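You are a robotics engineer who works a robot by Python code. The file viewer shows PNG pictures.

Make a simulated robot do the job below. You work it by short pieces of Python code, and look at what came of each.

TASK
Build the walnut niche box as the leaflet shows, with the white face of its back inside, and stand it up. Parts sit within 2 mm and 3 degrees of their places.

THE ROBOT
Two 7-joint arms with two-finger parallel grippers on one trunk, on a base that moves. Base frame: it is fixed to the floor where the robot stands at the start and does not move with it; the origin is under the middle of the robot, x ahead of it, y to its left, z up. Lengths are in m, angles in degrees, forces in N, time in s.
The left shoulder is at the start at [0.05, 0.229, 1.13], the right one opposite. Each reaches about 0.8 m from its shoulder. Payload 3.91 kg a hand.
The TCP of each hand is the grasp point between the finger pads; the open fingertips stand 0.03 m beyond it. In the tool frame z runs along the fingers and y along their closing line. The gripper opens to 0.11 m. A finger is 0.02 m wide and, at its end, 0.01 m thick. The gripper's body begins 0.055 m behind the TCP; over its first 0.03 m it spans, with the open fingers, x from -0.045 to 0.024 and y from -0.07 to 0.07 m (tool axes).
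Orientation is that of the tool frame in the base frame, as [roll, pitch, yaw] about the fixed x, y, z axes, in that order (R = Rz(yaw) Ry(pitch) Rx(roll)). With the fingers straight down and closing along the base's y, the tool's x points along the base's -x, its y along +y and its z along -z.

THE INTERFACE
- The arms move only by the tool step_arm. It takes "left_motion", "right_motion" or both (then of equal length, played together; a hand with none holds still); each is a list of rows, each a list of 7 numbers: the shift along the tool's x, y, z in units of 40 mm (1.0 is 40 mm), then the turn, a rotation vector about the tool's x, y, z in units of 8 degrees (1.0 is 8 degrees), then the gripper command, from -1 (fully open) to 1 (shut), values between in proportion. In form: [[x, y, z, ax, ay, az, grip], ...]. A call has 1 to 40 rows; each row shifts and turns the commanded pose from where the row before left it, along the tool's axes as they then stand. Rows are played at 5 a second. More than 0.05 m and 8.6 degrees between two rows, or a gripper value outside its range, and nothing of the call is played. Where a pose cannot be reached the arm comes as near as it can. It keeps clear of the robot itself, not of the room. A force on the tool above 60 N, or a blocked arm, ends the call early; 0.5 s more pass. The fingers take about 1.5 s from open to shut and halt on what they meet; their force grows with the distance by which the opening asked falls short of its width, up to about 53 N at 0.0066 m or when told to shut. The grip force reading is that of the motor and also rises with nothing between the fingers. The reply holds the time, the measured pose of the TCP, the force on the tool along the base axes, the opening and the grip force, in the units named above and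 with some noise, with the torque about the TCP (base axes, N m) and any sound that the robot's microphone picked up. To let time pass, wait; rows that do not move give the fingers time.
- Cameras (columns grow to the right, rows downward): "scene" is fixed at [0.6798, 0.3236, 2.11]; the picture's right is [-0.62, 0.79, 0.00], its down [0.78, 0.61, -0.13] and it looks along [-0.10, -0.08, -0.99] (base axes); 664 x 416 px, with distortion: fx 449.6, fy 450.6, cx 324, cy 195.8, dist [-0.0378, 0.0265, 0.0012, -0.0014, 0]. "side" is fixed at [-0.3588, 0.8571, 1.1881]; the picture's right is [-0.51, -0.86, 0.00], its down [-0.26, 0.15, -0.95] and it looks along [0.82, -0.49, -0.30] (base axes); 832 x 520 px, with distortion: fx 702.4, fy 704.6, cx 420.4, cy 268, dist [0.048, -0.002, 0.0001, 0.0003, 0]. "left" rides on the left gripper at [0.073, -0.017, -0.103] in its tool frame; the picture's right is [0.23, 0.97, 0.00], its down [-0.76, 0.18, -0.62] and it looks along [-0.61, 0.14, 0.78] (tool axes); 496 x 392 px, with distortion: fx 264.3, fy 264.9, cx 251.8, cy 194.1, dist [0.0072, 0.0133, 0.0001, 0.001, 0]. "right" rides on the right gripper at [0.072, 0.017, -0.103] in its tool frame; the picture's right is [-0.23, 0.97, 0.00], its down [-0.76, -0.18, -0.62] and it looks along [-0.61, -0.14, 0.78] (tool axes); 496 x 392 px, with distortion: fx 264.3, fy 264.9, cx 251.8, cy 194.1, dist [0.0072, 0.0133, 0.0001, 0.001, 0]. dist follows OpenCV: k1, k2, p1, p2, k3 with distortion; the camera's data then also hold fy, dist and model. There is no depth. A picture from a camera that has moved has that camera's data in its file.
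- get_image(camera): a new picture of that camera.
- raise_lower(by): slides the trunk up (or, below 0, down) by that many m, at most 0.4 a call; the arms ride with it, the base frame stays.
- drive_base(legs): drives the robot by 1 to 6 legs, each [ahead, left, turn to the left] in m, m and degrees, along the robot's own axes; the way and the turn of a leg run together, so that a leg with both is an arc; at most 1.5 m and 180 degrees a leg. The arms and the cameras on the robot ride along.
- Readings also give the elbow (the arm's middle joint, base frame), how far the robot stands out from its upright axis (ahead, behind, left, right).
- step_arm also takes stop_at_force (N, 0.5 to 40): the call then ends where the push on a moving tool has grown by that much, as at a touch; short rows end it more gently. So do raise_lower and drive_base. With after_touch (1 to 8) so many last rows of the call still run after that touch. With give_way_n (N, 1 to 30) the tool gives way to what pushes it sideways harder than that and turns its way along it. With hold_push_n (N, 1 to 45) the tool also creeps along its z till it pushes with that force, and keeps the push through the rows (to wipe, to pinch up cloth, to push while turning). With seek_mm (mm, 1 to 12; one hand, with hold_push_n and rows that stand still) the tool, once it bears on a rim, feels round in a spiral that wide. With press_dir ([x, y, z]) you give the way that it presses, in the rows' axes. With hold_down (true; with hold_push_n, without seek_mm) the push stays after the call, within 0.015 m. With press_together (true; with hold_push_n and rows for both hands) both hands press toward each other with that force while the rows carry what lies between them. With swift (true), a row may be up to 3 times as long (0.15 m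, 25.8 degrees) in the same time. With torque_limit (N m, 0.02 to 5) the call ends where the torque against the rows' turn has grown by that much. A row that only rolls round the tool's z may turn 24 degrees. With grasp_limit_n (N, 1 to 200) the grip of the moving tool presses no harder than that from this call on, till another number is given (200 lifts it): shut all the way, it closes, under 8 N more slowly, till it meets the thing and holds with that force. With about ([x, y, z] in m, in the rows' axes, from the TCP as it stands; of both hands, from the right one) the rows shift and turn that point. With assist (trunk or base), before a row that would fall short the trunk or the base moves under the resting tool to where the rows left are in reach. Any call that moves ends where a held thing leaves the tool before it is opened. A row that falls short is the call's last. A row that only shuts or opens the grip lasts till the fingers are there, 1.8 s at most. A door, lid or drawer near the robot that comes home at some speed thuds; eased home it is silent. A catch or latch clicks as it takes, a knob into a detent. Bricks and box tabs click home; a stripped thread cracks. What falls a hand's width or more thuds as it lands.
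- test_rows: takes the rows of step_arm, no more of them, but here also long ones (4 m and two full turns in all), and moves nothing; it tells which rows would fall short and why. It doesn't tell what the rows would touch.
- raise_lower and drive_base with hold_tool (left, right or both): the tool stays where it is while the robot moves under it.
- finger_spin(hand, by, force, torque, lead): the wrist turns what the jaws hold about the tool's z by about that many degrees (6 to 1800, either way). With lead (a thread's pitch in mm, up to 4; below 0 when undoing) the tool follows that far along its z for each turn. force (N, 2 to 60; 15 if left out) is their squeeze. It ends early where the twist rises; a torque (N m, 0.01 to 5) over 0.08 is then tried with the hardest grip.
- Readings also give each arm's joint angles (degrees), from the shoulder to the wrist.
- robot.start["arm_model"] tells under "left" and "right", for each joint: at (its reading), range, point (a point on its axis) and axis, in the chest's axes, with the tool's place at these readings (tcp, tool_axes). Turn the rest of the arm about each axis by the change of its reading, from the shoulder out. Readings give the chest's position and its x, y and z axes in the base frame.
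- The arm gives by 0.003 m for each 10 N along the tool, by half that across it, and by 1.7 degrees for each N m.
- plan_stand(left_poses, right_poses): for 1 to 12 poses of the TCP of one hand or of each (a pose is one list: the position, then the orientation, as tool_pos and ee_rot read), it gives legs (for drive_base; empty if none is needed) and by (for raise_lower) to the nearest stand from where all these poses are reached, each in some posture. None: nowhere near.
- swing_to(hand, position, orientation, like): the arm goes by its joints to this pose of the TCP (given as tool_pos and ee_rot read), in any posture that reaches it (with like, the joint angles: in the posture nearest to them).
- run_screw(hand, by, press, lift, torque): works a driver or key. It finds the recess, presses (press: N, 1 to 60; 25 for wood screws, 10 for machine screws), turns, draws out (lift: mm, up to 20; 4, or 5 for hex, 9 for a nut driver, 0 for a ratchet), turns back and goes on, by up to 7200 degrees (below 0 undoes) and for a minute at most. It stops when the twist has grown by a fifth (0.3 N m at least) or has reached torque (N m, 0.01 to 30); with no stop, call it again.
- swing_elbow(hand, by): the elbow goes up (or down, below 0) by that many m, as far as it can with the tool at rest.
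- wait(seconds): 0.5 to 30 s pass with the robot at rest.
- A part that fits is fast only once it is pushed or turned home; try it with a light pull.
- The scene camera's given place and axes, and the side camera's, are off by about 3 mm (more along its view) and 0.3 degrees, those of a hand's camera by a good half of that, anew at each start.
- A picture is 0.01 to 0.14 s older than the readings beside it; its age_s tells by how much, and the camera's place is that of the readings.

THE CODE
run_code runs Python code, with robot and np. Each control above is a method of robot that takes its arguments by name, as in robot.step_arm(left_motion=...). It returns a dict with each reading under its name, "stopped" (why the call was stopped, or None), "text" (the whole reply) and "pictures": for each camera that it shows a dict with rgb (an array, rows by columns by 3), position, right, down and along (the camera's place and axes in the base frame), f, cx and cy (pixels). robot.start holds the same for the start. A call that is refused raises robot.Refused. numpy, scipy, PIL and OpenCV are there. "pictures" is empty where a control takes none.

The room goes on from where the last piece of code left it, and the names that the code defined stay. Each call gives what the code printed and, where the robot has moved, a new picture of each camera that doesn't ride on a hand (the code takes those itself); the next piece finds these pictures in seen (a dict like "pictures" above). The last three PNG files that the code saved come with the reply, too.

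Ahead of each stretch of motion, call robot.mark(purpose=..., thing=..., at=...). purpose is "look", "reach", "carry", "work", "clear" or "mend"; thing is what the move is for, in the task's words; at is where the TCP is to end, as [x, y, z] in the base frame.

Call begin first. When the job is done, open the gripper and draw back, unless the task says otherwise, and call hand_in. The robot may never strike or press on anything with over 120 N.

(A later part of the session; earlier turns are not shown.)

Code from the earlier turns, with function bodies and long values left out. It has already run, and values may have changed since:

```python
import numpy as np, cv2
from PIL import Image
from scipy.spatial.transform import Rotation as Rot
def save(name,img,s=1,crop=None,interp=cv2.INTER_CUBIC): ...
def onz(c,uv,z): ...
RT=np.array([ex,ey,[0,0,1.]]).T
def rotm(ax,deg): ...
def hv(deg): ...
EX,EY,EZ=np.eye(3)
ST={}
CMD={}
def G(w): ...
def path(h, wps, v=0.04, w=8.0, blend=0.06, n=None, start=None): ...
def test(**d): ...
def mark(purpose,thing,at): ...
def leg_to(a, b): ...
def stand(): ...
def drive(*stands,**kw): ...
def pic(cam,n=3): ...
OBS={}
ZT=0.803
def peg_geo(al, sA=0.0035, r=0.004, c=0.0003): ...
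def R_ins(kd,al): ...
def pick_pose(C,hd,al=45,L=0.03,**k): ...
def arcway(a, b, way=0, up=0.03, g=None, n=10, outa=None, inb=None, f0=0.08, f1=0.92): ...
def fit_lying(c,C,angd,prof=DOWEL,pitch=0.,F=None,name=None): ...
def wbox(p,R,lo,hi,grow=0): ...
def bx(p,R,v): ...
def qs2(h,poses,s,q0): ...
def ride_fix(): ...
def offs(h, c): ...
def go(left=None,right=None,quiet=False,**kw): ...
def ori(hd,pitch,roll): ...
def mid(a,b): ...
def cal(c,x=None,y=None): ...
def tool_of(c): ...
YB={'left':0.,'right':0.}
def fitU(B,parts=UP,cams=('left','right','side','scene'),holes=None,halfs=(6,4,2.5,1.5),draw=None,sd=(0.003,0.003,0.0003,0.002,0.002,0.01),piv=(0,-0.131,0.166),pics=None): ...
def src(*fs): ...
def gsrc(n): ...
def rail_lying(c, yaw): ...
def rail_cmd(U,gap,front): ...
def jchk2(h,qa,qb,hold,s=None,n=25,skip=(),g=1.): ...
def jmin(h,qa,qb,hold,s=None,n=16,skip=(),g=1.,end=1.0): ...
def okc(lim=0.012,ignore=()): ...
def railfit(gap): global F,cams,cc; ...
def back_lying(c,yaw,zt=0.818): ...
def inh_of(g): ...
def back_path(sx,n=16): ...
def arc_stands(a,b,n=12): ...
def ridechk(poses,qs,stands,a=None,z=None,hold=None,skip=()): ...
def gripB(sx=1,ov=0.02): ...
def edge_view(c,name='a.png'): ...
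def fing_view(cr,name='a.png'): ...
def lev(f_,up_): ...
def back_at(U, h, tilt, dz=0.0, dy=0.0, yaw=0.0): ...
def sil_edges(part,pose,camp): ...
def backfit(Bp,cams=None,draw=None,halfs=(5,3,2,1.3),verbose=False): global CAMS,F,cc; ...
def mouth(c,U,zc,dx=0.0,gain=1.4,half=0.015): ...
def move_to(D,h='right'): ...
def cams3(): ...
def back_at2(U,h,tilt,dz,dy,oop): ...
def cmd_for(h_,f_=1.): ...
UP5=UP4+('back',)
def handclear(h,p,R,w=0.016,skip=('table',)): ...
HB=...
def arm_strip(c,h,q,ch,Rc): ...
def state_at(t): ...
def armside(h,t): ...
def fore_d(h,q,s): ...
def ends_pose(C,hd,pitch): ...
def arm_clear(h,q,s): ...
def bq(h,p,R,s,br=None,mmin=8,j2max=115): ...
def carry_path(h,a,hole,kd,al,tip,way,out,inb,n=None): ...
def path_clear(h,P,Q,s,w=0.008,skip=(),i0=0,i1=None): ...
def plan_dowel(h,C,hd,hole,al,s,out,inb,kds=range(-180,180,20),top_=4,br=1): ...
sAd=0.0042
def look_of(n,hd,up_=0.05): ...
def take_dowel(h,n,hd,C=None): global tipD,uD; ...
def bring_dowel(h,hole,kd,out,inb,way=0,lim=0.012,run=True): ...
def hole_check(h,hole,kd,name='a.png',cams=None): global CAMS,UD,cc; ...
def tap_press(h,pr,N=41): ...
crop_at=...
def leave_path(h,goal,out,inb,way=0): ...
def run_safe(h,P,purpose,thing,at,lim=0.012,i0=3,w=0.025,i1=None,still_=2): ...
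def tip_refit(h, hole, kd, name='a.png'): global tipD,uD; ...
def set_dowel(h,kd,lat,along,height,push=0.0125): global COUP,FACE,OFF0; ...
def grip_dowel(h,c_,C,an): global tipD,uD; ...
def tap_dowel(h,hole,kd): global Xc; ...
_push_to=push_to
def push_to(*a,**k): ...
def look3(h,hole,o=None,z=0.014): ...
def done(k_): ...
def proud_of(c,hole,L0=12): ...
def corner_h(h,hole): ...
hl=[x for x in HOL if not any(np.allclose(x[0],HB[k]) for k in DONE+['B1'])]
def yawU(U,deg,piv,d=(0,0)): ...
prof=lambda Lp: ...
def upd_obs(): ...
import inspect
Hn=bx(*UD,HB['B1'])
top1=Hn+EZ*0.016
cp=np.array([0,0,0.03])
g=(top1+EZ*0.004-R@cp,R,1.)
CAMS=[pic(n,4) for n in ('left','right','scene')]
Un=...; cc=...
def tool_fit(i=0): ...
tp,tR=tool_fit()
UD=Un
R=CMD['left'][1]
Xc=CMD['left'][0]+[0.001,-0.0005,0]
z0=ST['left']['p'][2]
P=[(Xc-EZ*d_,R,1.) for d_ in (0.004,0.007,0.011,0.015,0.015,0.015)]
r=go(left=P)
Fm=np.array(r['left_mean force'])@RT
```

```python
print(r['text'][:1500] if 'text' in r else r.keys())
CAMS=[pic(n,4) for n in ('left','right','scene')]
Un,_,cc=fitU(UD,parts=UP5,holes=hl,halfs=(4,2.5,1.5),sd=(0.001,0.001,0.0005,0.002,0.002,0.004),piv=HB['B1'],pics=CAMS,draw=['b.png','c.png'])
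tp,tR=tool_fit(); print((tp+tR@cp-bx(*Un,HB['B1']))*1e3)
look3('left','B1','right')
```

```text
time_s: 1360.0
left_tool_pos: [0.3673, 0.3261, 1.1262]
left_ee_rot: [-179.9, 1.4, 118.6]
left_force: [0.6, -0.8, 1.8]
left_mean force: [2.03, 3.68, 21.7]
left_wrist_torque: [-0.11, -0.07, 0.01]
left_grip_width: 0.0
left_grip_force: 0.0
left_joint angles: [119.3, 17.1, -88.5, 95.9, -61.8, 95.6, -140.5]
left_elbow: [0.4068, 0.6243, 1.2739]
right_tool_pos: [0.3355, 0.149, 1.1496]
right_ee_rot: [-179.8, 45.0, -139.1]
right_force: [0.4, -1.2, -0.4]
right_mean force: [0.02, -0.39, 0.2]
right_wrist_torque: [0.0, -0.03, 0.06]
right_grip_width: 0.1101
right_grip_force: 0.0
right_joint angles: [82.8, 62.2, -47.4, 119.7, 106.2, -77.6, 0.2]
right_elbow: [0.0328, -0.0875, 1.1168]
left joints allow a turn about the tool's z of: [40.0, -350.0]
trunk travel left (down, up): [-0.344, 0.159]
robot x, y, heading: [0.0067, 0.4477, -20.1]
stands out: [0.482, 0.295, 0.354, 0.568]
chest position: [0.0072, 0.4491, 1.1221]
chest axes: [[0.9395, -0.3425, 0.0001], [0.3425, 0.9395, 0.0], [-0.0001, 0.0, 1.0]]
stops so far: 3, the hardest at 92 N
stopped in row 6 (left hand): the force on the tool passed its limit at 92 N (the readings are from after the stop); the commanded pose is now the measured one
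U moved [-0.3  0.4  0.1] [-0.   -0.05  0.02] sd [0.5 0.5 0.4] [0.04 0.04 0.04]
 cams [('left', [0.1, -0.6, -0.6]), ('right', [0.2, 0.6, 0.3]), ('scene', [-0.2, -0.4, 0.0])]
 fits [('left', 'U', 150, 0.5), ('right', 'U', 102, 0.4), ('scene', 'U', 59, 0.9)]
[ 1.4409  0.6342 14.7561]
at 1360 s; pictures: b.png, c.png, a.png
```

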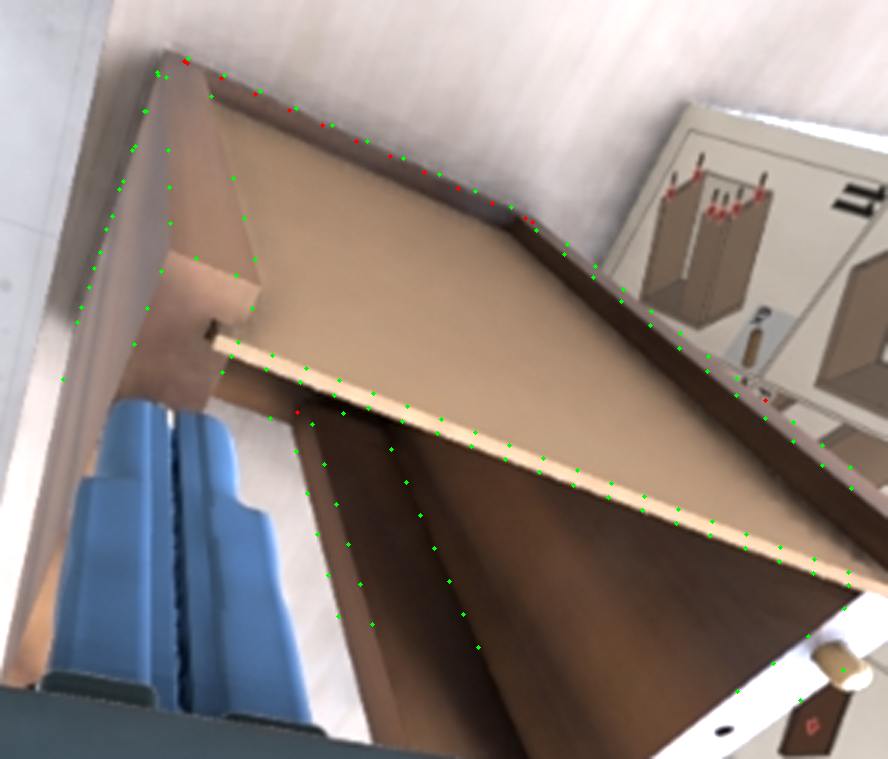

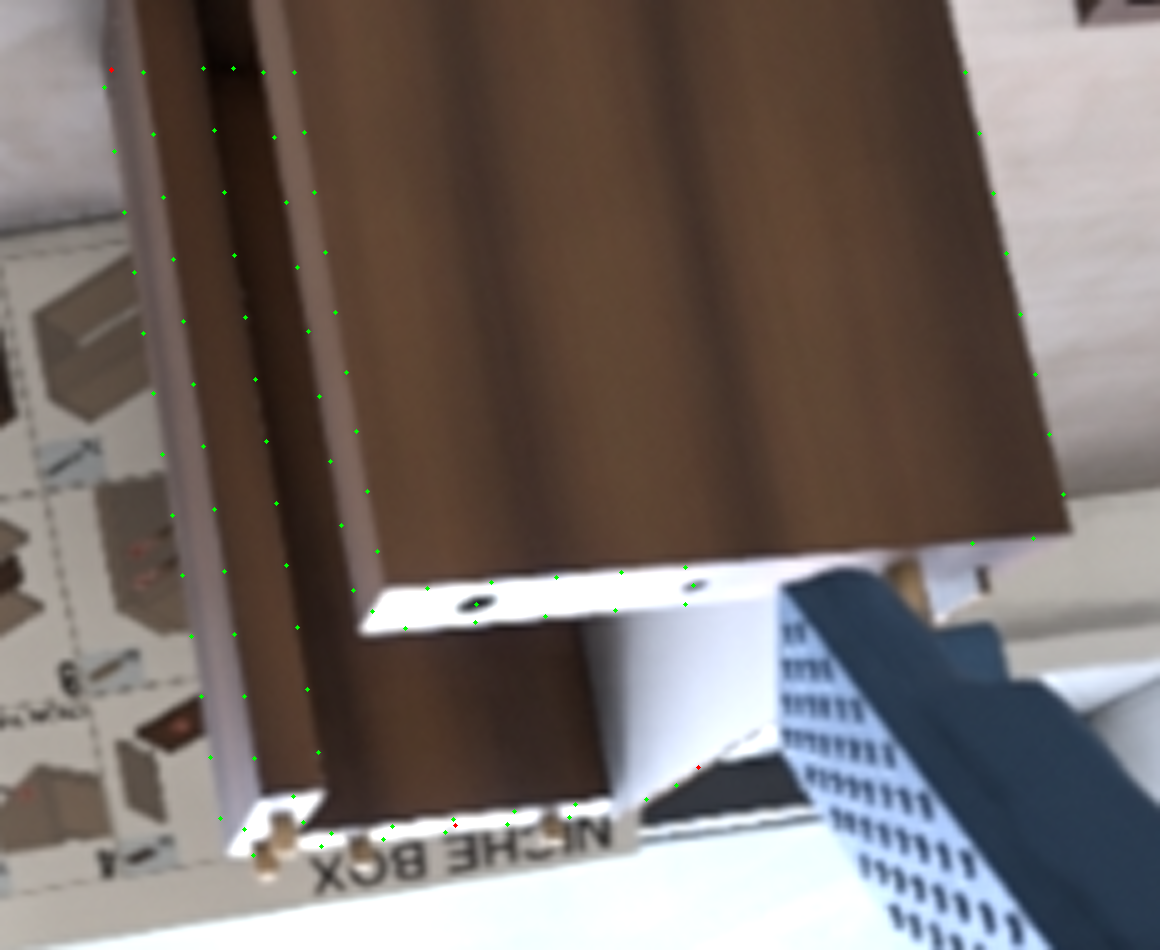

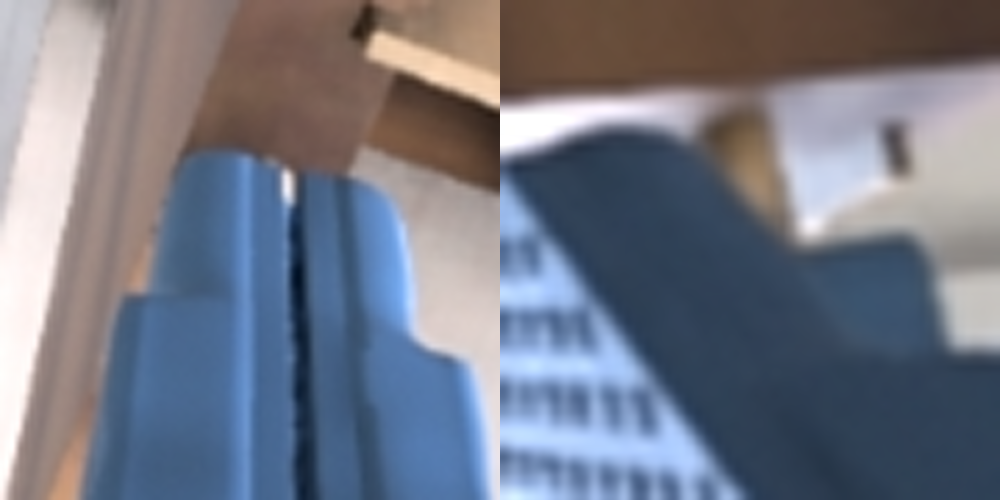

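```python
UD=Un; done('B1'); upd_obs(); OBS['pB1']=wbox(*UD,np.array(HB['B1'])+[-0.016,-0.004,-0.004],np.array(HB['B1'])+[0,0.004,0.004])
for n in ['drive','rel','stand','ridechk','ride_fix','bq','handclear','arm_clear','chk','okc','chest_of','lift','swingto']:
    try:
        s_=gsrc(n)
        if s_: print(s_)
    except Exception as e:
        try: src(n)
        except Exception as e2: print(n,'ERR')
```

```text
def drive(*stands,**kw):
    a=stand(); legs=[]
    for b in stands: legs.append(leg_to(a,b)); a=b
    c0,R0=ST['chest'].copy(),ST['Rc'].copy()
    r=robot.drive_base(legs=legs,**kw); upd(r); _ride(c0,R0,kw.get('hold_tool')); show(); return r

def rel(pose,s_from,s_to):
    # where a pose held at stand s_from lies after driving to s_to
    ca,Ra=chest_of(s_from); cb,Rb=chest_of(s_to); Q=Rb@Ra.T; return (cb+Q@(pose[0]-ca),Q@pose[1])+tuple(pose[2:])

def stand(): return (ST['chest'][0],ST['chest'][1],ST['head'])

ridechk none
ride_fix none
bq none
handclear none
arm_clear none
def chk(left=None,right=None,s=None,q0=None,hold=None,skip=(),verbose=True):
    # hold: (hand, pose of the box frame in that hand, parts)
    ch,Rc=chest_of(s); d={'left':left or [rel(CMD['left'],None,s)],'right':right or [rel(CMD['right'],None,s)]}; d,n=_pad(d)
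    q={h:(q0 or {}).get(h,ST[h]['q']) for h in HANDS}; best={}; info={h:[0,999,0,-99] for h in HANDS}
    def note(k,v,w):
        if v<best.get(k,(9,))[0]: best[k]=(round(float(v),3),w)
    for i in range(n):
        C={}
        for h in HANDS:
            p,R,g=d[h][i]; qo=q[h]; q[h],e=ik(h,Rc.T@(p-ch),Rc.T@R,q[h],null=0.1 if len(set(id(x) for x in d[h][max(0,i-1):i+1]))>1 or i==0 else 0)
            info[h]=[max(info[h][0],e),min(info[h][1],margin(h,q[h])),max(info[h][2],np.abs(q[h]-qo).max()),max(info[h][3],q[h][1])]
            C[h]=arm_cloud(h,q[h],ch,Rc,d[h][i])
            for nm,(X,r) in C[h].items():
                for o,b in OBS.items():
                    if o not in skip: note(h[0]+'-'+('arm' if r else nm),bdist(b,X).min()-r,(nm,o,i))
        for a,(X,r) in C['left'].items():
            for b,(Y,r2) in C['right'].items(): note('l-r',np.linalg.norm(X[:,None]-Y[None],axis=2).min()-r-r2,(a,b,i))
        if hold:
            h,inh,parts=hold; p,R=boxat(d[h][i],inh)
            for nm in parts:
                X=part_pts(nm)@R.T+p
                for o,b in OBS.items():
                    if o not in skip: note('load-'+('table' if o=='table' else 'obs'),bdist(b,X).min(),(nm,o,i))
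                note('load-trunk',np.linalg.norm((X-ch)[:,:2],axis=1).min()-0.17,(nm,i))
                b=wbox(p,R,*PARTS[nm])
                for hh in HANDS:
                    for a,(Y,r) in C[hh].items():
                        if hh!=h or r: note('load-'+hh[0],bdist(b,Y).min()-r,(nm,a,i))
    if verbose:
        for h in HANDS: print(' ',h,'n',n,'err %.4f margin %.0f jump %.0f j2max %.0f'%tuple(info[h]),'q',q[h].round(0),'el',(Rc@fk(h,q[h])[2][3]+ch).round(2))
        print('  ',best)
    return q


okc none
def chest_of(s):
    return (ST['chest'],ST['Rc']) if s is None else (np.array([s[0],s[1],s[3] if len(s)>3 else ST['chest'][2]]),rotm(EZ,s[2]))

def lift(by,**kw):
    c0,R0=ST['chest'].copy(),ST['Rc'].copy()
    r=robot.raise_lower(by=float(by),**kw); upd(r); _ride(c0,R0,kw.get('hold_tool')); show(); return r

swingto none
at 1360 s; pictures: none, as the robot has not moved
```

```python
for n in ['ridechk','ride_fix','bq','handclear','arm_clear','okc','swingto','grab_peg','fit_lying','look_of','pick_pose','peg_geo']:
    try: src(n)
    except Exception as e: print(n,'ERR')
print(gsrc('arcway')); print(gsrc('path'))
print({k:(v[0].round(3),v[2].round(3)) for k,v in OBS.items()})
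```

```text
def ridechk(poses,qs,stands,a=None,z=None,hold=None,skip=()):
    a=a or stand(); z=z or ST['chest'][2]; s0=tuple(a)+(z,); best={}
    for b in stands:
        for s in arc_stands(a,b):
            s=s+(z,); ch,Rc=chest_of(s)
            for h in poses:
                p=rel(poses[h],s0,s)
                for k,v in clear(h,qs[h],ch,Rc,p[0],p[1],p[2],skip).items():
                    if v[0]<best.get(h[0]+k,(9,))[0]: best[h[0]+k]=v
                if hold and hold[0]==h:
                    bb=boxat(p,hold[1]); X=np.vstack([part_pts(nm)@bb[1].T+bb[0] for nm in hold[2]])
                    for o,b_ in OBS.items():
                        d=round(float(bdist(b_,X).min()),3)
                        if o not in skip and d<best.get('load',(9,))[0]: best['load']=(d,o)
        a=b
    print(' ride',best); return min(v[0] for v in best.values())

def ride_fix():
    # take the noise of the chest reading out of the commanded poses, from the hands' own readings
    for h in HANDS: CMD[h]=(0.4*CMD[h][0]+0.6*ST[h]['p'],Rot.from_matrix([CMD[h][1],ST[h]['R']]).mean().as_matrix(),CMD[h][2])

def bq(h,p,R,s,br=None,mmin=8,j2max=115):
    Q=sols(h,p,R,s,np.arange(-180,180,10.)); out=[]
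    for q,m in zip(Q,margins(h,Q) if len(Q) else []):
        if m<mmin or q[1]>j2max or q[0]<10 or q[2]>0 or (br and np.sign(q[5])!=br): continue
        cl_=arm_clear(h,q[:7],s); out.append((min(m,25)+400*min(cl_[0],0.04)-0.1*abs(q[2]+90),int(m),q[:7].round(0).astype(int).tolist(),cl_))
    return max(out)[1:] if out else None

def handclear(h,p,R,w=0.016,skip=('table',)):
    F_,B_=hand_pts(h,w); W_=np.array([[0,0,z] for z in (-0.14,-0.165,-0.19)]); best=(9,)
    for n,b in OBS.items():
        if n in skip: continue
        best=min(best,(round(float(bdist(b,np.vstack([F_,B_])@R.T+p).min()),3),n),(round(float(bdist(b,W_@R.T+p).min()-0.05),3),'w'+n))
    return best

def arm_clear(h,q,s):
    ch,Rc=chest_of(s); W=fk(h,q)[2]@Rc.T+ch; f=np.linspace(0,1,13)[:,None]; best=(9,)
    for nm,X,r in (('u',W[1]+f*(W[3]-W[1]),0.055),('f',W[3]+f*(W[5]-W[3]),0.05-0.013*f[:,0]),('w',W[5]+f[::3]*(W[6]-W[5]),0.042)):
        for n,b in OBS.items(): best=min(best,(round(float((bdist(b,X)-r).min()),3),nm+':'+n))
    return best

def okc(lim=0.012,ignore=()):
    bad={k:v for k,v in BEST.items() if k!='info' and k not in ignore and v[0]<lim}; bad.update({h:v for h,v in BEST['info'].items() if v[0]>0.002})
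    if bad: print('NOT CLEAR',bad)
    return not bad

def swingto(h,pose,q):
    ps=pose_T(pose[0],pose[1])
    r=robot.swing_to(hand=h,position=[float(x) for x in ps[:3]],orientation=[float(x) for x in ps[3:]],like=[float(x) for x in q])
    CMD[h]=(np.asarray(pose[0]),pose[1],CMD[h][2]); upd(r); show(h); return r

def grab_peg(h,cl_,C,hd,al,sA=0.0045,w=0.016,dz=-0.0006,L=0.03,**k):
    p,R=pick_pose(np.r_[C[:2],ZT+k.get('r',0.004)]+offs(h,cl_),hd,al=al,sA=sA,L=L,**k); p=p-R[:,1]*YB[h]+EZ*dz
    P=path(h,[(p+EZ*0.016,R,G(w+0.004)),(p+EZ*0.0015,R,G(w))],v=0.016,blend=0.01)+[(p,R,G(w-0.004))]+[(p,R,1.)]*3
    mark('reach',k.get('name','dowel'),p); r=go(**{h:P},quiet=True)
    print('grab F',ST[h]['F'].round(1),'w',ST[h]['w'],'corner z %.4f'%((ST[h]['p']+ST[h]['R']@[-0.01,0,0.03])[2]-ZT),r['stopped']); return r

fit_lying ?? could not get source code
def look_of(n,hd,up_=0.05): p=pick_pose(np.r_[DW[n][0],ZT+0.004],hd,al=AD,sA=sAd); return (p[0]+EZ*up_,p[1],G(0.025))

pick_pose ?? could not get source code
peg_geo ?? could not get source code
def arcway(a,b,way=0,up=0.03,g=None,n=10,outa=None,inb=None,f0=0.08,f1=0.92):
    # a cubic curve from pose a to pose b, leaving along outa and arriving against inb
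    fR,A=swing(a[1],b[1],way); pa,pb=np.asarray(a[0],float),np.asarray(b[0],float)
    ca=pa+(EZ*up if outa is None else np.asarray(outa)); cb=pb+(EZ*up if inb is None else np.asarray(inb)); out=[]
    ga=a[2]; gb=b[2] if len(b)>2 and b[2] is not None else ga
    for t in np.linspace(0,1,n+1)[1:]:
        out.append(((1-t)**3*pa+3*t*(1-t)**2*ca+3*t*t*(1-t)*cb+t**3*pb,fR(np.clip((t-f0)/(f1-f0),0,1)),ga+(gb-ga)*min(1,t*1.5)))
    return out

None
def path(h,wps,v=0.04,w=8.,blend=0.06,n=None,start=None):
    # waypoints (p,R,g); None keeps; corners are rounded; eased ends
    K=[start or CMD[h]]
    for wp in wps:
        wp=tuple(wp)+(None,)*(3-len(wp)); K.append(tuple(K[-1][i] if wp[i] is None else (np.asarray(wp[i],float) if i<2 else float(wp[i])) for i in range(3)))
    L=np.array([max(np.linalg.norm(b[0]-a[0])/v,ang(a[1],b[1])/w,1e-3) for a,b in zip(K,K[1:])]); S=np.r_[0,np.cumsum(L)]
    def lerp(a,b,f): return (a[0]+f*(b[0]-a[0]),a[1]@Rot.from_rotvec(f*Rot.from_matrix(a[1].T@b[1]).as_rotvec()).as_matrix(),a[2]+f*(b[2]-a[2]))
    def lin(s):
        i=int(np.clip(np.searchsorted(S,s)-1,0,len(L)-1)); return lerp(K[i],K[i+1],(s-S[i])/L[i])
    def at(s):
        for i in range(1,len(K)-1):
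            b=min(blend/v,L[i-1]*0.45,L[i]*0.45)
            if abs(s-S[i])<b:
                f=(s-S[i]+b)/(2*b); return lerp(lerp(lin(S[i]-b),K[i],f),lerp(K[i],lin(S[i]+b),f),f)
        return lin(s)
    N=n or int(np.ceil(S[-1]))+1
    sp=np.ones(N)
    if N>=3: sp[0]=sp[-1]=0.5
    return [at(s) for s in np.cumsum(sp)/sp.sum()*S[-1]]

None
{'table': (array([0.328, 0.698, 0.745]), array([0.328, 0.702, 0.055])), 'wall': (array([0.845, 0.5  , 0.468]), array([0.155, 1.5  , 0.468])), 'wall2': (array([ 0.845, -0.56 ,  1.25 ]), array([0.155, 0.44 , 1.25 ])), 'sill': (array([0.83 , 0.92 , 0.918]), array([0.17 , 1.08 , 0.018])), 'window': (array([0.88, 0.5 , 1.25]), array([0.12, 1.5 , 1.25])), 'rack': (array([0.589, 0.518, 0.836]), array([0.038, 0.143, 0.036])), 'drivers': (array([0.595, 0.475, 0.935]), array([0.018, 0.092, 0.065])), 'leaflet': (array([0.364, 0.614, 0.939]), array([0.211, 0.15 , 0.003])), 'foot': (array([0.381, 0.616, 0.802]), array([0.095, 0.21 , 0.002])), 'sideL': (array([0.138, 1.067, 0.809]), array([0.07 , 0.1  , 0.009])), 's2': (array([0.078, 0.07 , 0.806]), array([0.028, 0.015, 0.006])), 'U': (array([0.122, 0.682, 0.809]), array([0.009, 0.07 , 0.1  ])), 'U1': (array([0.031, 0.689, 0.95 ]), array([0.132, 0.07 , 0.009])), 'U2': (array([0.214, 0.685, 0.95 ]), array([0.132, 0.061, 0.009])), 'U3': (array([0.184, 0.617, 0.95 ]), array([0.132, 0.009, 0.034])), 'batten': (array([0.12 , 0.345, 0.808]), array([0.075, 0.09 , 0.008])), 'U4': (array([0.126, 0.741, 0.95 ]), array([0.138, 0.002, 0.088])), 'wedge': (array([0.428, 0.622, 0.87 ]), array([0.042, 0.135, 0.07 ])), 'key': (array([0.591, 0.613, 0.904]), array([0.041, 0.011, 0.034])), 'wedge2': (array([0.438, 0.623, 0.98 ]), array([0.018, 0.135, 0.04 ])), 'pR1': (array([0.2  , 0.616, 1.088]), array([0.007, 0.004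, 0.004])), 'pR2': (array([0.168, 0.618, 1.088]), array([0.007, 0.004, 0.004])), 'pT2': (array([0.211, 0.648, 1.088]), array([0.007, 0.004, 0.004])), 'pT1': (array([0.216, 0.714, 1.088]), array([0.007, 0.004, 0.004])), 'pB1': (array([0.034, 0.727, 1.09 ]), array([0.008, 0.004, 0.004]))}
at 1360 s; pictures: none, as the robot has not moved
```

```python
C12=np.array([0.558,0.699,ZT+0.004]); HB2=bx(*UD,HB['B2'])
rear,u_=peg_geo(45,sA=sAd); tipN=rear+0.03*u_
def ins_pose(kd,hole=HB2): Ri=R_ins(kd,45); return hole+EZ*0.005-Ri@tipN,Ri
import time; t0=time.time()
for s in [(-0.235,0.99,-45,1.125),(-0.235,0.96,-55,1.125),(-0.235,0.93,-60,1.125),(-0.235,0.93,-70,1.125),(-0.235,0.99,-60,1.125),(-0.235,0.99,-70,1.125),(-0.235,0.9,-50,1.125)]:
    e=[]
    for hd,pt in ((-90,42),(-80,42),(-80,52),(-90,55)):
        p,R=ends_pose(C12,hd,pt); b=bq('left',p,R,s); e.append(None if not b else (b[0],b[2][0]))
    i=[]
    for kd_ in (-130,-110,-90,-70,-50):
        b=bq('left',*ins_pose(kd_),s); i.append(None if not b else (b[0],b[1][5]))
    print(s,'ends',e,'ins',i)
print([handclear('left',*ends_pose(C12,hd,pt),w=0.04,skip=('table',)) for hd,pt in ((-90,42),(-80,42),(-80,52),(-90,55))],time.time()-t0)
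```

```text
(-0.235, 0.99, -45, 1.125) ends [None, None, None, None] ins [(42, -55), (32, -49), (26, -56), (27, -77), (26, -88)]
(-0.235, 0.96, -55, 1.125) ends [None, (18, 0.048), None, None] ins [(27, -51), (17, -56), (13, -67), (14, -83), (20, 94)]
(-0.235, 0.93, -60, 1.125) ends [None, (38, 0.058), (34, 0.03), None] ins [(17, -56), (8, -54), None, None, (11, -99)]
(-0.235, 0.93, -70, 1.125) ends [(32, 0.049), (48, 0.055), (45, 0.034), (32, 0.02)] ins [(10, -59), None, None, None, None]
(-0.235, 0.99, -60, 1.125) ends [None, (22, 0.054), None, None] ins [(28, -58), (19, -56), (15, -67), (16, -82), (23, -85)]
(-0.235, 0.99, -70, 1.125) ends [(16, 0.046), (40, 0.058), (35, 0.036), None] ins [(20, -62), (11, -62), None, (9, -94), (15, -96)]
(-0.235, 0.9, -50, 1.125) ends [None, (24, 0.045), (14, 0.01), None] ins [(20, -51), (11, -55), None, None, (12, -88)]
[(0.027, 'rack'), (0.023, 'wedge'), (0.023, 'wedge'), (0.024, 'rack')] 2.5757601261138916
at 1360 s; pictures: none, as the robot has not moved
```

```python
for s in [(-0.235,0.99,-62,1.125),(-0.235,1.01,-68,1.125),(-0.235,1.03,-72,1.125),(-0.235,1.05,-76,1.125),(-0.235,0.99,-62,1.06),(-0.235,0.99,-62,1.2)]:
    print(s)
    for br in (1,-1):
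        print('  br',br,'ends',[bq('left',*ends_pose(C12,hd,42),s,br=br) for hd in (-84,)])
        print('     ins',[(kd_,(lambda b:b and (b[0],b[1][5]))(bq('left',*ins_pose(kd_),s,br=br))) for kd_ in (-170,-150,-130,-110,-90,-70,-50,-30)])
        print('     pick',[(hd,(lambda b:b and (b[0],b[1][5]))(bq('left',*pick_pose(np.array([0.36,0.97,ZT+0.004]),hd,al=45,sA=sAd),s,br=br))) for hd in (-150,-120,-60,-30,0,30,60)])
```

```text
(-0.235, 0.99, -62, 1.125)
  br 1 ends [(15, [68, 49, -86, 18, -31, 53, -80], (0.049, 'f:leaflet'))]
     ins [(-170, (37, 78)), (-150, (27, 64)), (-130, (14, 36)), (-110, (17, 55)), (-90, (13, 67)), (-70, (14, 83)), (-50, (21, 85)), (-30, (23, 91))]
     pick [(-150, None), (-120, (44, 57)), (-60, None), (-30, None), (0, None), (30, (16, 98)), (60, (9, 105))]
  br -1 ends [(15, [68, 49, -86, 18, 149, -53, 100], (0.049, 'f:leaflet'))]
     ins [(-170, (31, -83)), (-150, (33, -64)), (-130, (26, -57)), (-110, (17, -55)), (-90, (13, -67)), (-70, (14, -83)), (-50, (21, -85)), (-30, (23, -91))]
     pick [(-150, None), (-120, (18, -66)), (-60, None), (-30, (11, -45)), (0, (10, -79)), (30, (16, -98)), (60, (9, -105))]
(-0.235, 1.01, -68, 1.125)
  br 1 ends [(24, [68, 59, -97, 27, -20, 47, -80], (0.057, 'f:leaflet'))]
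     ins [(-170, (38, 76)), (-150, (27, 62)), (-130, None), (-110, (16, 63)), (-90, (12, 75)), (-70, (14, 92)), (-50, (20, 94)), (-30, (24, 91))]
     pick [(-150, (33, 81)), (-120, (39, 56)), (-60, None), (-30, None), (0, None), (30, (17, 98)), (60, (10, 104))]
  br -1 ends [(24, [60, 58, -70, 27, 137, -50, 105], (0.06, 'f:leaflet'))]
     ins [(-170, (29, -81)), (-150, (31, -62)), (-130, (25, -55)), (-110, (16, -63)), (-90, (12, -75)), (-70, (14, -92)), (-50, (20, -94)), (-30, (24, -91))]
     pick [(-150, (13, -81)), (-120, (16, -62)), (-60, None), (-30, (10, -47)), (0, (9, -77)), (30, (17, -98)), (60, (10, -104))]
(-0.235, 1.03, -72, 1.125)
  br 1 ends [(25, [66, 63, -95, 27, -20, 47, -80], (0.058, 'f:leaflet'))]
     ins [(-170, (34, 80)), (-150, (27, 61)), (-130, (8, 40)), (-110, (17, 62)), (-90, (13, 74)), (-70, (15, 90)), (-50, (21, 93)), (-30, (24, 90))]
     pick [(-150, (35, 78)), (-120, (37, 55)), (-60, None), (-30, None), (0, None), (30, (17, 98)), (60, (9, 104))]
  br -1 ends [(25, [56, 62, -66, 27, 137, -49, 106], (0.062, 'f:leaflet'))]
     ins [(-170, (29, -80)), (-150, (37, -67)), (-130, (26, -54)), (-110, (17, -62)), (-90, (13, -74)), (-70, (15, -90)), (-50, (21, -93)), (-30, (24, -90))]
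     pick [(-150, (19, -84)), (-120, None), (-60, None), (-30, None), (0, (9, -77)), (30, (17, -98)), (60, (11, -104))]
(-0.235, 1.05, -76, 1.125)
  br 1 ends [(25, [63, 66, -92, 27, -19, 47, -80], (0.059, 'f:leaflet'))]
     ins [(-170, (35, 80)), (-150, (28, 60)), (-130, None), (-110, (17, 61)), (-90, (13, 73)), (-70, (15, 89)), (-50, (22, 92)), (-30, (24, 89))]
     pick [(-150, (35, 78)), (-120, (31, 56)), (-60, None), (-30, None), (0, None), (30, (17, 97)), (60, (9, 103))]
  br -1 ends [(25, [53, 65, -63, 27, 138, -49, 106], (0.063, 'f:leaflet'))]
     ins [(-170, (28, -80)), (-150, (38, -67)), (-130, (26, -61)), (-110, (17, -61)), (-90, (13, -73)), (-70, (15, -89)), (-50, (22, -92)), (-30, (24, -89))]
     pick [(-150, (21, -83)), (-120, None), (-60, None), (-30, None), (0, (9, -78)), (30, (17, -97)), (60, (11, -103))]
(-0.235, 0.99, -62, 1.06)
  br 1 ends [(32, [78, 59, -93, 35, -37, 50, -68], (0.065, 'w:wedge'))]
     ins [(-170, (31, 84)), (-150, (26, 70)), (-130, (16, 45)), (-110, (20, 70)), (-90, (21, 72)), (-70, (22, 88)), (-50, (24, 91)), (-30, (19, 90))]
     pick [(-150, (26, 89)), (-120, (37, 65)), (-60, None), (-30, None), (0, None), (30, None), (60, None)]
  br -1 ends [(32, [72, 58, -79, 35, 131, -52, 115], (0.066, 'w:wedge'))]
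     ins [(-170, (26, -88)), (-150, (27, -70)), (-130, (33, -63)), (-110, (25, -61)), (-90, (21, -72)), (-70, (22, -88)), (-50, (24, -91)), (-30, (19, -90))]
     pick [(-150, (22, -93)), (-120, (32, -74)), (-60, None), (-30, None), (0, None), (30, None), (60, None)]
(-0.235, 0.99, -62, 1.2)
  br 1 ends [None]
     ins [(-170, (43, 72)), (-150, (29, 57)), (-130, (12, 26)), (-110, (12, 59)), (-90, None), (-70, (9, 87)), (-50, (16, 98)), (-30, (27, 85))]
     pick [(-150, (33, 81)), (-120, (14, 55)), (-60, (20, 15)), (-30, None), (0, None), (30, (16, 94)), (60, (11, 99))]
  br -1 ends [None]
     ins [(-170, (29, -72)), (-150, (34, -57)), (-130, (21, -51)), (-110, (12, -59)), (-90, None), (-70, (9, -87)), (-50, (16, -98)), (-30, (27, -85))]
     pick [(-150, (25, -84)), (-120, None), (-60, (32, -23)), (-30, (22, -48)), (0, (21, -76)), (30, (21, -94)), (60, (22, -93))]
at 1360 s; pictures: none, as the robot has not moved
```

```python
sA=(-0.236,1.01,-68)
OBS['s4']=wbox(np.array([0.556,0.7705,ZT]),rotm(EZ,-46),np.array([-0.028,-0.005,0]),np.array([0.028,0.005,0.01]))
c0=CMD['left']; up1=(c0[0]+EZ*0.02,c0[1],G(0.02))
for M in [((0.45,0.97,1.02),-70),((0.42,1.0,1.02),-60),((0.48,0.97,1.0),-70),((0.40,0.98,1.05),-80)]:
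  Mp=(np.array(M[0]),ori(M[1],45,0),G(0.04))
  for way in (0,1):
    P=[(c0[0]+EZ*0.008,c0[1],G(0.01)),up1]+path('left',arcway(up1,Mp,way=way,outa=(0.0,0.08,0.08),inb=(-0.1,0.02,0.08),n=14),start=up1,w=8.2,v=0.042,blend=0.01)
    r=qs2('left',P,None,ST['left']['q'])
    if not r: print(M,way,'no ik'); continue
    q=r['q']; ok_=True; mm=99
    for s in arc_stands(stand(),sA):
        rr=qs2('left',[Mp],s,q)
        if not rr: ok_=False;break
        q=rr['q']; mm=min(mm,rr['m'])
    print(M,way,len(P),'m',r['m'],'m6',r['m6'],'tr',r['tr'],r['q'].round(0),path_clear('left',P,r['Q'],None,w=0.04,i0=2),'hold',ok_,mm,q.round(0))
q=ST['right']['q']
for s in arc_stands(stand(),sA):
    rr=qs2('right',[CMD['right']],s,q); q=rr['q']
print(rr['m'],q.round(0))
```

```text
((0.45, 0.97, 1.02), -70) 0 no ik
((0.45, 0.97, 1.02), -70) 1 29 m 19 m6 53 tr 136 [ 96.  87. -91.  93. -72.  53. -24.] (0.032, 'pB1', 2) hold True 22 [ 89. 125. -84. 103. -68.  54. -30.]
((0.42, 1.0, 1.02), -60) 0 no ik
((0.42, 1.0, 1.02), -60) 1 30 m 18 m6 52 tr 152 [ 98.  96. -92. 106. -84.  52.  -6.] (0.033, 'pB1', 2) hold True 13 [ 92. 134. -84. 114. -78.  53. -15.]
((0.48, 0.97, 1.0), -70) 0 no ik
((0.48, 0.97, 1.0), -70) 1 29 m 19 m6 52 tr 132 [ 93.  84. -91.  85. -68.  52. -31.] (0.032, 'pB1', 2) hold True 26 [ 85. 121. -86.  95. -62.  51. -37.]
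((0.4, 0.98, 1.05), -80) 0 no ik
((0.4, 0.98, 1.05), -80) 1 28 m 19 m6 62 tr 128 [101.  92. -89. 100. -67.  62. -31.] (0.033, 'pB1', 2) hold True 18 [ 94. 129. -80. 108. -63.  66. -36.]
38 [ 89.  30. -59.  96. 105. -77. -15.]
at 1360 s; pictures: none, as the robot has not moved
```

```python
Mp=(np.array((0.50,0.94,0.99)),ori(-72,45,0),G(0.04))
P=[(c0[0]+EZ*0.008,c0[1],G(0.01)),up1]+path('left',arcway(up1,Mp,way=1,outa=(0.0,0.08,0.08),inb=(-0.12,0.05,0.08),n=14),start=up1,w=8.2,v=0.042,blend=0.01)
ok=run_safe('left',P,'reach','dowel',Mp[0],i0=2,w=0.04,still_=0); print(ok)
if ok:
    q=ST['left']['q']
    for s in arc_stands(stand(),sA):
        rr=qs2('left',[Mp],s,q); q=rr['q']; print(np.round(s,3),rr['m'],q.round(0),arm_clear('left',q,s))
    print(leg_to(stand(),sA))
```

```text
29 m 19 m6 51 [ 90.  77. -90.  76. -66.  51. -36.] (0.032, 'pB1', 2) (0.076, ('hand', 'finger', 0))
test(29 rows): every row is in reach
t 1366.3 stopped None chest [-0.2401  0.9925  1.1262] head -44.9 {"left joints allow a turn about the tool's z of": [130.0, -220.0], 'stops so far': '3, the hardest at 92 N'}
  left p [0.4995 0.9421 0.9908] z [ 0.218 -0.671 -0.708] x [ 0.224 -0.672  0.706] err mm [-0.5  2.1  0.8] deg [0.  0.2 0.2]
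     F [ 0.3 -0.3 -0.1] M [ 0.01 -0.    0.01] w 0.0398 gf 0.1 q [ 103.   76. -107.   77.  -60.   48.  -38.] el [0.231 1.265 1.14 ]
True
[ -0.24    0.994 -46.815] 42 [ 102.   79. -105.   78.  -62.   49.  -37.] (0.164, 'w:leaflet')
[ -0.24    0.995 -48.741] 45 [ 100.   83. -102.   79.  -63.   49.  -36.] (0.164, 'w:leaflet')
[ -0.24    0.997 -50.666] 47 [  99.   86. -100.   81.  -65.   50.  -36.] (0.164, 'w:leaflet')
[ -0.24    0.998 -52.592] 49 [ 98.  89. -98.  82. -66.  50. -36.] (0.164, 'w:leaflet')
[ -0.239   1.    -54.518] 51 [ 96.  92. -96.  83. -66.  51. -35.] (0.164, 'w:leaflet')
[ -0.239   1.001 -56.444] 51 [ 95.  96. -95.  84. -66.  51. -35.] (0.164, 'w:leaflet')
[ -0.239   1.003 -58.37 ] 48 [ 94.  99. -94.  85. -66.  51. -36.] (0.164, 'w:leaflet')
[ -0.238   1.004 -60.296] 45 [ 93. 102. -92.  86. -66.  51. -36.] (0.164, 'w:leaflet')
[ -0.238   1.006 -62.222] 42 [ 92. 105. -92.  87. -66.  51. -36.] (0.164, 'w:leaflet')
[ -0.237   1.007 -64.148] 39 [ 91. 108. -91.  88. -65.  51. -37.] (0.164, 'w:leaflet')
[ -0.237   1.009 -66.074] 36 [ 90. 111. -90.  88. -64.  51. -38.] (0.164, 'w:leaflet')
[ -0.236   1.01  -68.   ] 33 [ 89. 114. -90.  89. -64.  51. -38.] (0.164, 'w:leaflet')
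[-0.012439324997765046, 0.013206443217929405, -23.11139463932321]
at 1366 s; pictures: scene, side
```

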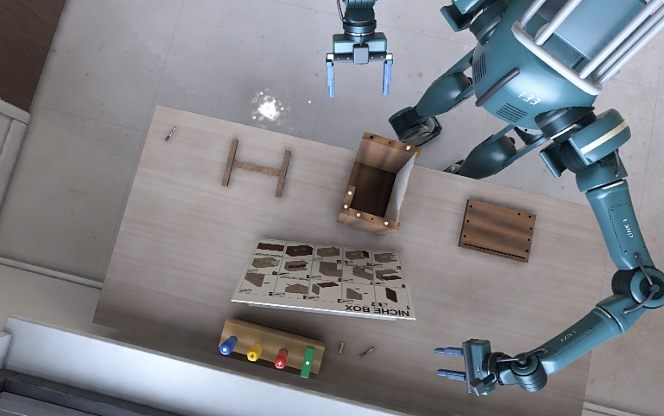

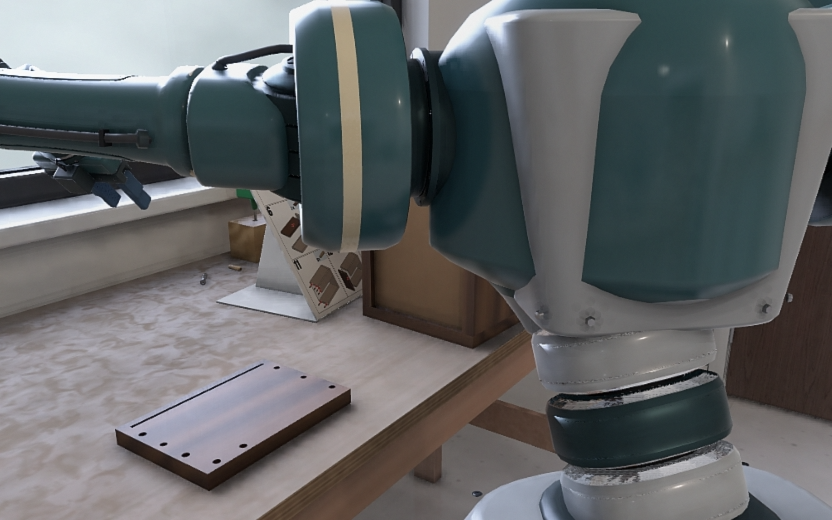

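```python
mark('reach','dowel',Mp[0])
r=drive(sA,hold_tool='both'); print(r['stopped']); print(ST['right']['q'].round(0))
c=cal(pic('left',3)); save('a.png',c['rgb'] if False else np.array(Image.fromarray(c['rgb'].astype(np.uint8)).resize((992,784),Image.BICUBIC)))
```

```text
t 1370.2 stopped None chest [-0.2352  1.0098  1.1237] head -67.8 {'stops so far': '3, the hardest at 92 N'}
  left p [0.4988 0.9442 0.9916] z [ 0.223 -0.674 -0.705] x [ 0.226 -0.667  0.71 ] err mm [-1.2  4.2  1.6] deg [-0.3  0.1  0.5]
     F [0.6 0.4 0.5] M [0.01 0.03 0.01] w 0.0398 gf 0.0 q [ 113.  115. -101.   89.  -76.   61.  -34.] el [0.224 1.254 1.074]
  right p [-0.0677  0.5811  1.1504] z [ 0.683  0.193 -0.705] x [-0.676 -0.198 -0.71 ] err mm [ 0.9 -0.2  0.8] deg [-0.1 -0.2  0.2]
     F [0.4 0.8 0.5] M [-0.02 -0.01  0.03] w 0.1101 gf 0.0 q [ 87.  29. -55.  97. 102. -79. -14.] el [-0.447  0.565  1.117]
None
[ 87.  29. -55.  97. 102. -79. -14.]
at 1370 s; pictures: scene, side, a.png
```

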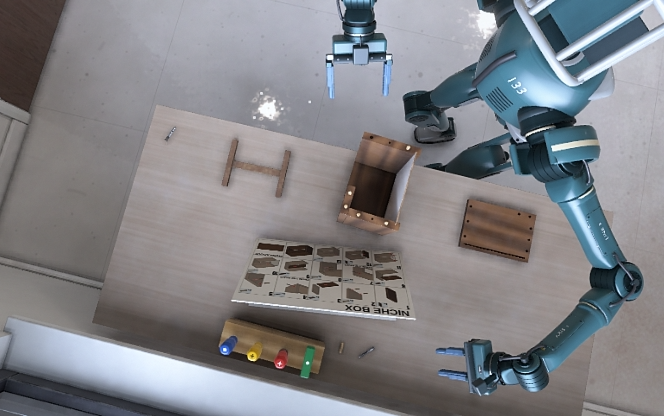

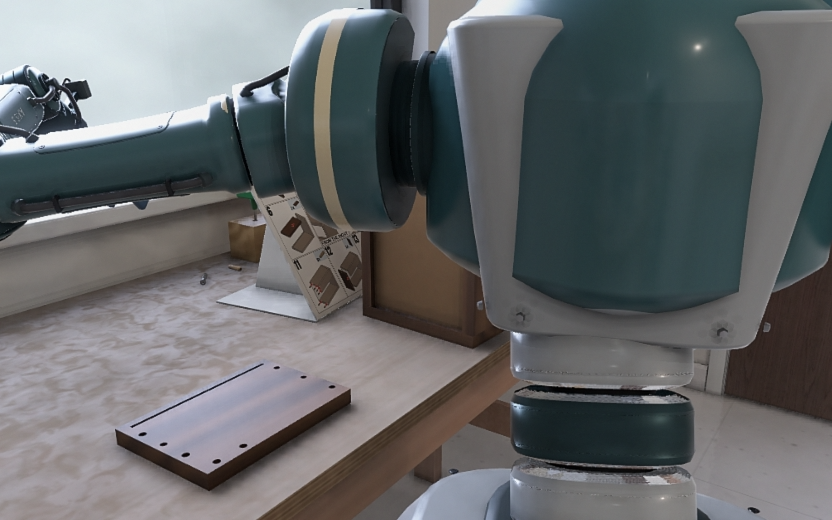

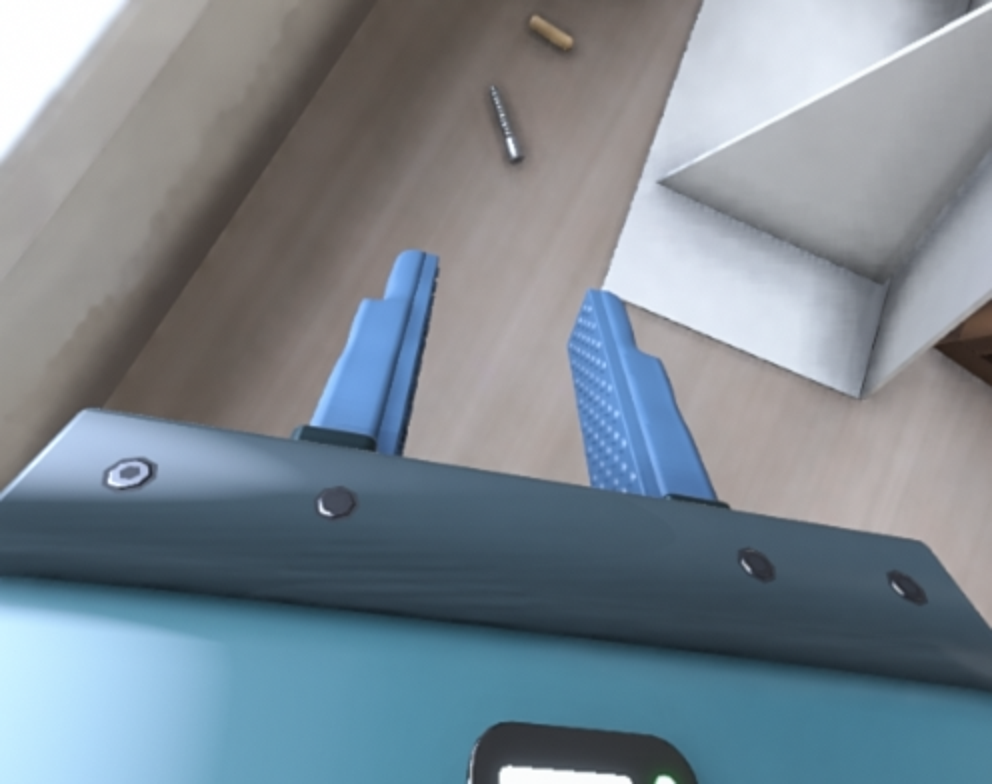

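```python
ride_fix()
c_=pic('left',4); c=cal(c_)
e1=onz(c,(531/2,20/2),ZT+0.004); e2=onz(c,(572/2,45/2),ZT+0.004); print(e1,e2,np.degrees(np.arctan2(*(e1-e2)[[1,0]])))
h1=onz(c,(517/2,161/2),ZT+0.005); t1=onz(c,(491/2,86/2),ZT+0.002); print('s4',h1,t1)
print('wedge corner',onz(c,(658/2,183/2),ZT+0.003),'foot',onz(c,(603/2,288/2),ZT+0.002))
C,an,sc=fit_lying(c,(e1+e2)/2,0,name='a.png'); print(C,an,sc,offs('left',c_))
for hd,pt in ((an-90,42),(an-84,42),(an-84,46)):
    pe=ends_pose(C,hd,pt); lk=(pe[0]+EZ*0.045-hv(hd)*0.025,pe[1],G(0.04))
    P=path('left',arcway(CMD['left'],lk,outa=(0.03,-0.06,-0.01),inb=(0,0.06,0.04),n=10),w=8,v=0.04,blend=0.01)
    r=qs2('left',P+[(pe[0],pe[1],0)],None,ST['left']['q']); print(hd,pt,len(P),r and (r['m'],r['q'].round(0),path_clear('left',P+[(pe[0],pe[1],0)],r['Q'],None,w=0.04,skip=('s4',)),path_clear('left',P+[(pe[0],pe[1],0)],r['Q'],None,w=0.04)))
```

```text
[0.5747 0.6997 0.8043] [0.5442 0.699  0.8043] 1.3768985365508783
s4 [0.5384 0.7894 0.8053] [0.5758 0.7528 0.8023]
wedge corner [0.452  0.7502 0.8033] foot [0.4528 0.8321 0.8023]
[0.5603 0.6995 0.8043] -0.181970919260243 6.043854713439941 [-0.0009 -0.0036 -0.0002]
-90.18197091926024 42 8 None
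-84.18197091926024 42 8 (21, array([  69.,   57., -100.,   23.,  -17.,   49.,  -82.]), (0.027, 'rack', 8), (0.022, 's4', 8))
-84.18197091926024 46 8 (19, array([ 70.,  55., -99.,  21., -25.,  51., -77.]), (0.026, 'rack', 8), (0.026, 'rack', 8))
at 1370 s; pictures: a.png
```

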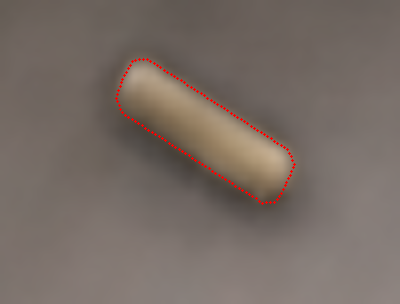

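```python
hdE=-85; pe=ends_pose(C,hdE,42); lk=(pe[0]+EZ*0.04-hv(hdE)*0.02,pe[1],G(0.042))
P=path('left',arcway(CMD['left'],lk,outa=(0.03,-0.06,-0.01),inb=(0,0.06,0.04),n=10),w=8,v=0.04,blend=0.01)
print(test(left=P+[(pe[0]+EZ*0.01,pe[1],0),(pe[0],pe[1],0)]))
ok=run_safe('left',P,'reach','dowel',pe[0],i0=0,w=0.042)
c_=pic('left',4); c=cal(c_); C,an,sc=fit_lying(c,C,0,name='a.png'); print(C,an,sc,offs('left',c_),YB)
save('b.png',np.array(Image.fromarray(c['rgb'].astype(np.uint8)).resize((992,784),Image.BICUBIC)))
```

```text
test(10 rows): every row is in reach
True
8 m 32 m6 44 [  78.   67. -105.   38.  -22.   47.  -77.] (0.031, 'wedge', 7) (0.328, ('upper', 'upper', 7))
test(8 rows): every row is in reach
t 1372.4 stopped None chest [-0.2351  1.0101  1.1237] head -67.8 {'left_mean force': [0.24, -0.26, -0.18], 'right_mean force': [-0.11, -0.14, 0.0], "left joints allow a turn about the tool's z of": [100.0, -260.0], 'stops so far': '3, the hardest at 92 N'}
  left p [0.5591 0.7383 0.8693] z [ 0.066 -0.744 -0.665] x [ 0.062 -0.662  0.747] err mm [2.1 1.9 1. ] deg [-0.3  0.1  0.2]
     F [ 0.9  0.1 -0.5] M [-0.02 -0.    0.02] w 0.042 gf 0.1 q [  84.   66. -119.   37.  -10.   46.  -81.] el [0.303 1.025 1.099]
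[0.559  0.6984 0.8043] 0.5324084734437695 5.708730697631836 [-0.0018 -0.0016 -0.0005] {'left': 0.0, 'right': 0.0}
at 1372 s; pictures: scene, side, a.png, b.png
```

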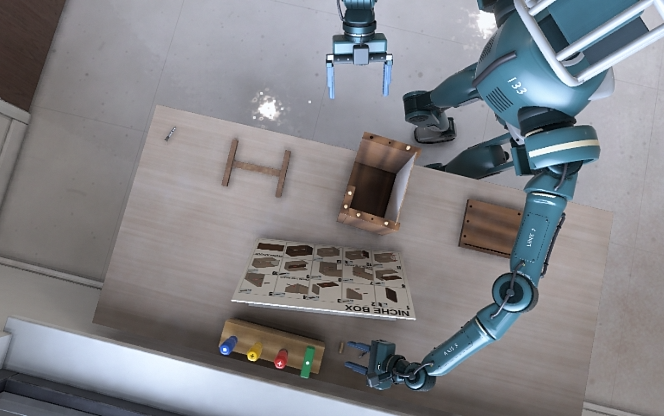

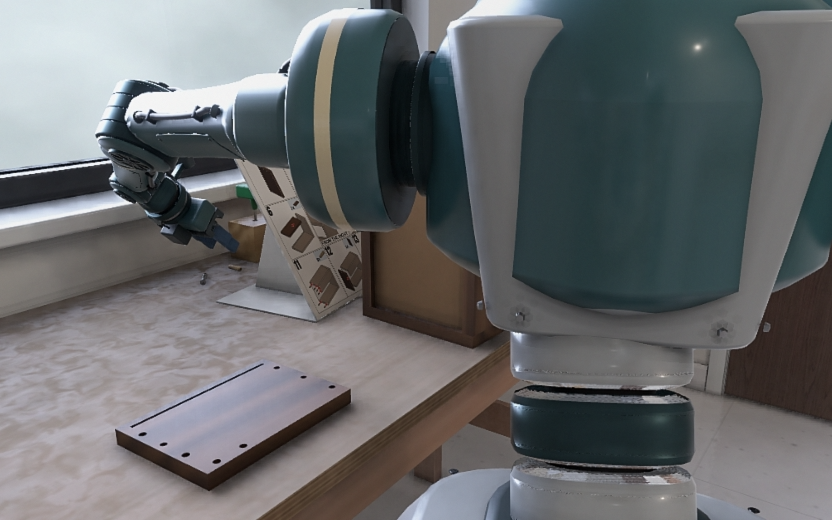

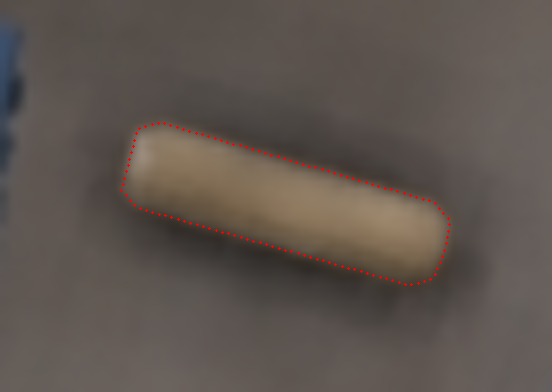

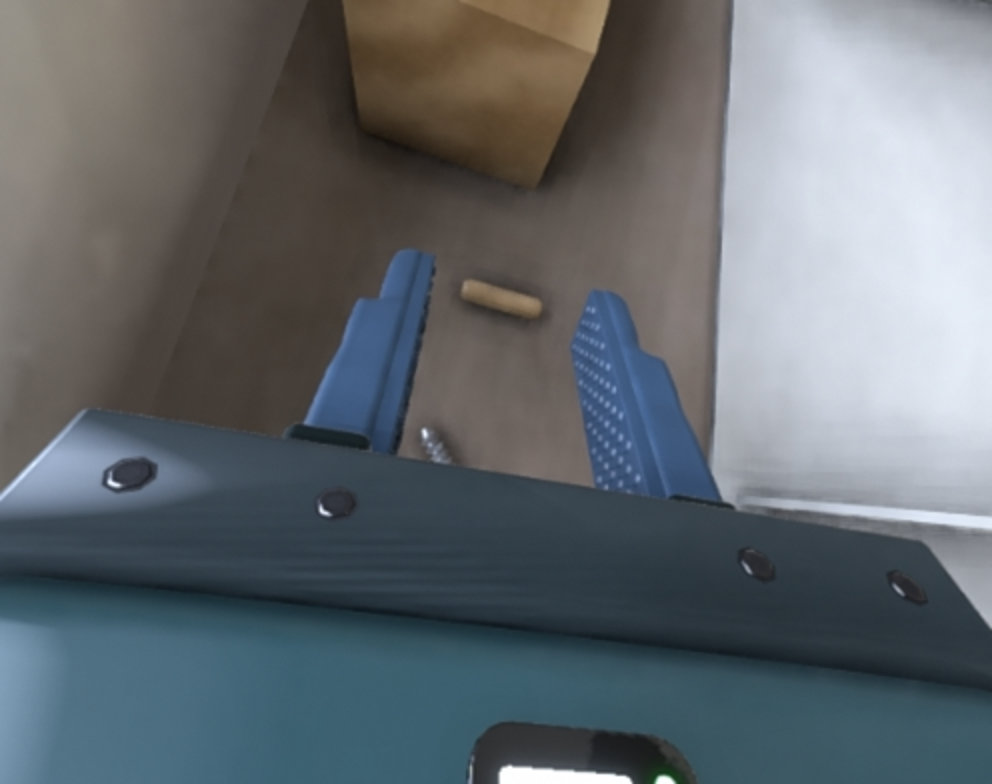

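```python
p,R=ends_pose(C,hdE,42); p=p+offs('left',c_)-EZ*0.0005
P=path('left',[(p+EZ*0.014-hv(hdE)*0.002,R,G(0.042)),(p+EZ*0.0015,R,G(0.04))],v=0.016,blend=0.01)+[(p,R,G(0.036))]+[(p,R,G(0.025))]*4
print(test(left=P))
mark('reach','dowel',p); r=go(left=P); print('corner z %.4f'%((ST['left']['p']+ST['left']['R']@[-0.01,0,0.03])[2]-ZT))
c2=cal(pic('left',3)); save('a.png',crop_at(c2,C,70,700))
```

```text
test(9 rows): every row is in reach
True
t 1374.8 stopped None chest [-0.2352  1.0099  1.1236] head -67.8 {'left_mean force': [0.06, 0.06, 0.26], 'right_mean force': [0.05, -0.36, -0.11], "left joints allow a turn about the tool's z of": [90.0, -260.0], 'stops so far': '3, the hardest at 92 N'}
  left p [0.5559 0.7167 0.8279] z [ 0.062 -0.744 -0.665] x [ 0.063 -0.662  0.747] err mm [0.2 2.9 0.7] deg [-0.3  0.3  0.1]
     F [-0.6  0.5  0.1] M [ 0.   -0.01 -0.06] w 0.0288 gf 30.6 q [  73.   57. -113.   24.   -4.   49.  -86.] el [0.292 0.982 1.06 ]
corner z 0.0002
at 1375 s; pictures: scene, side, a.png
```

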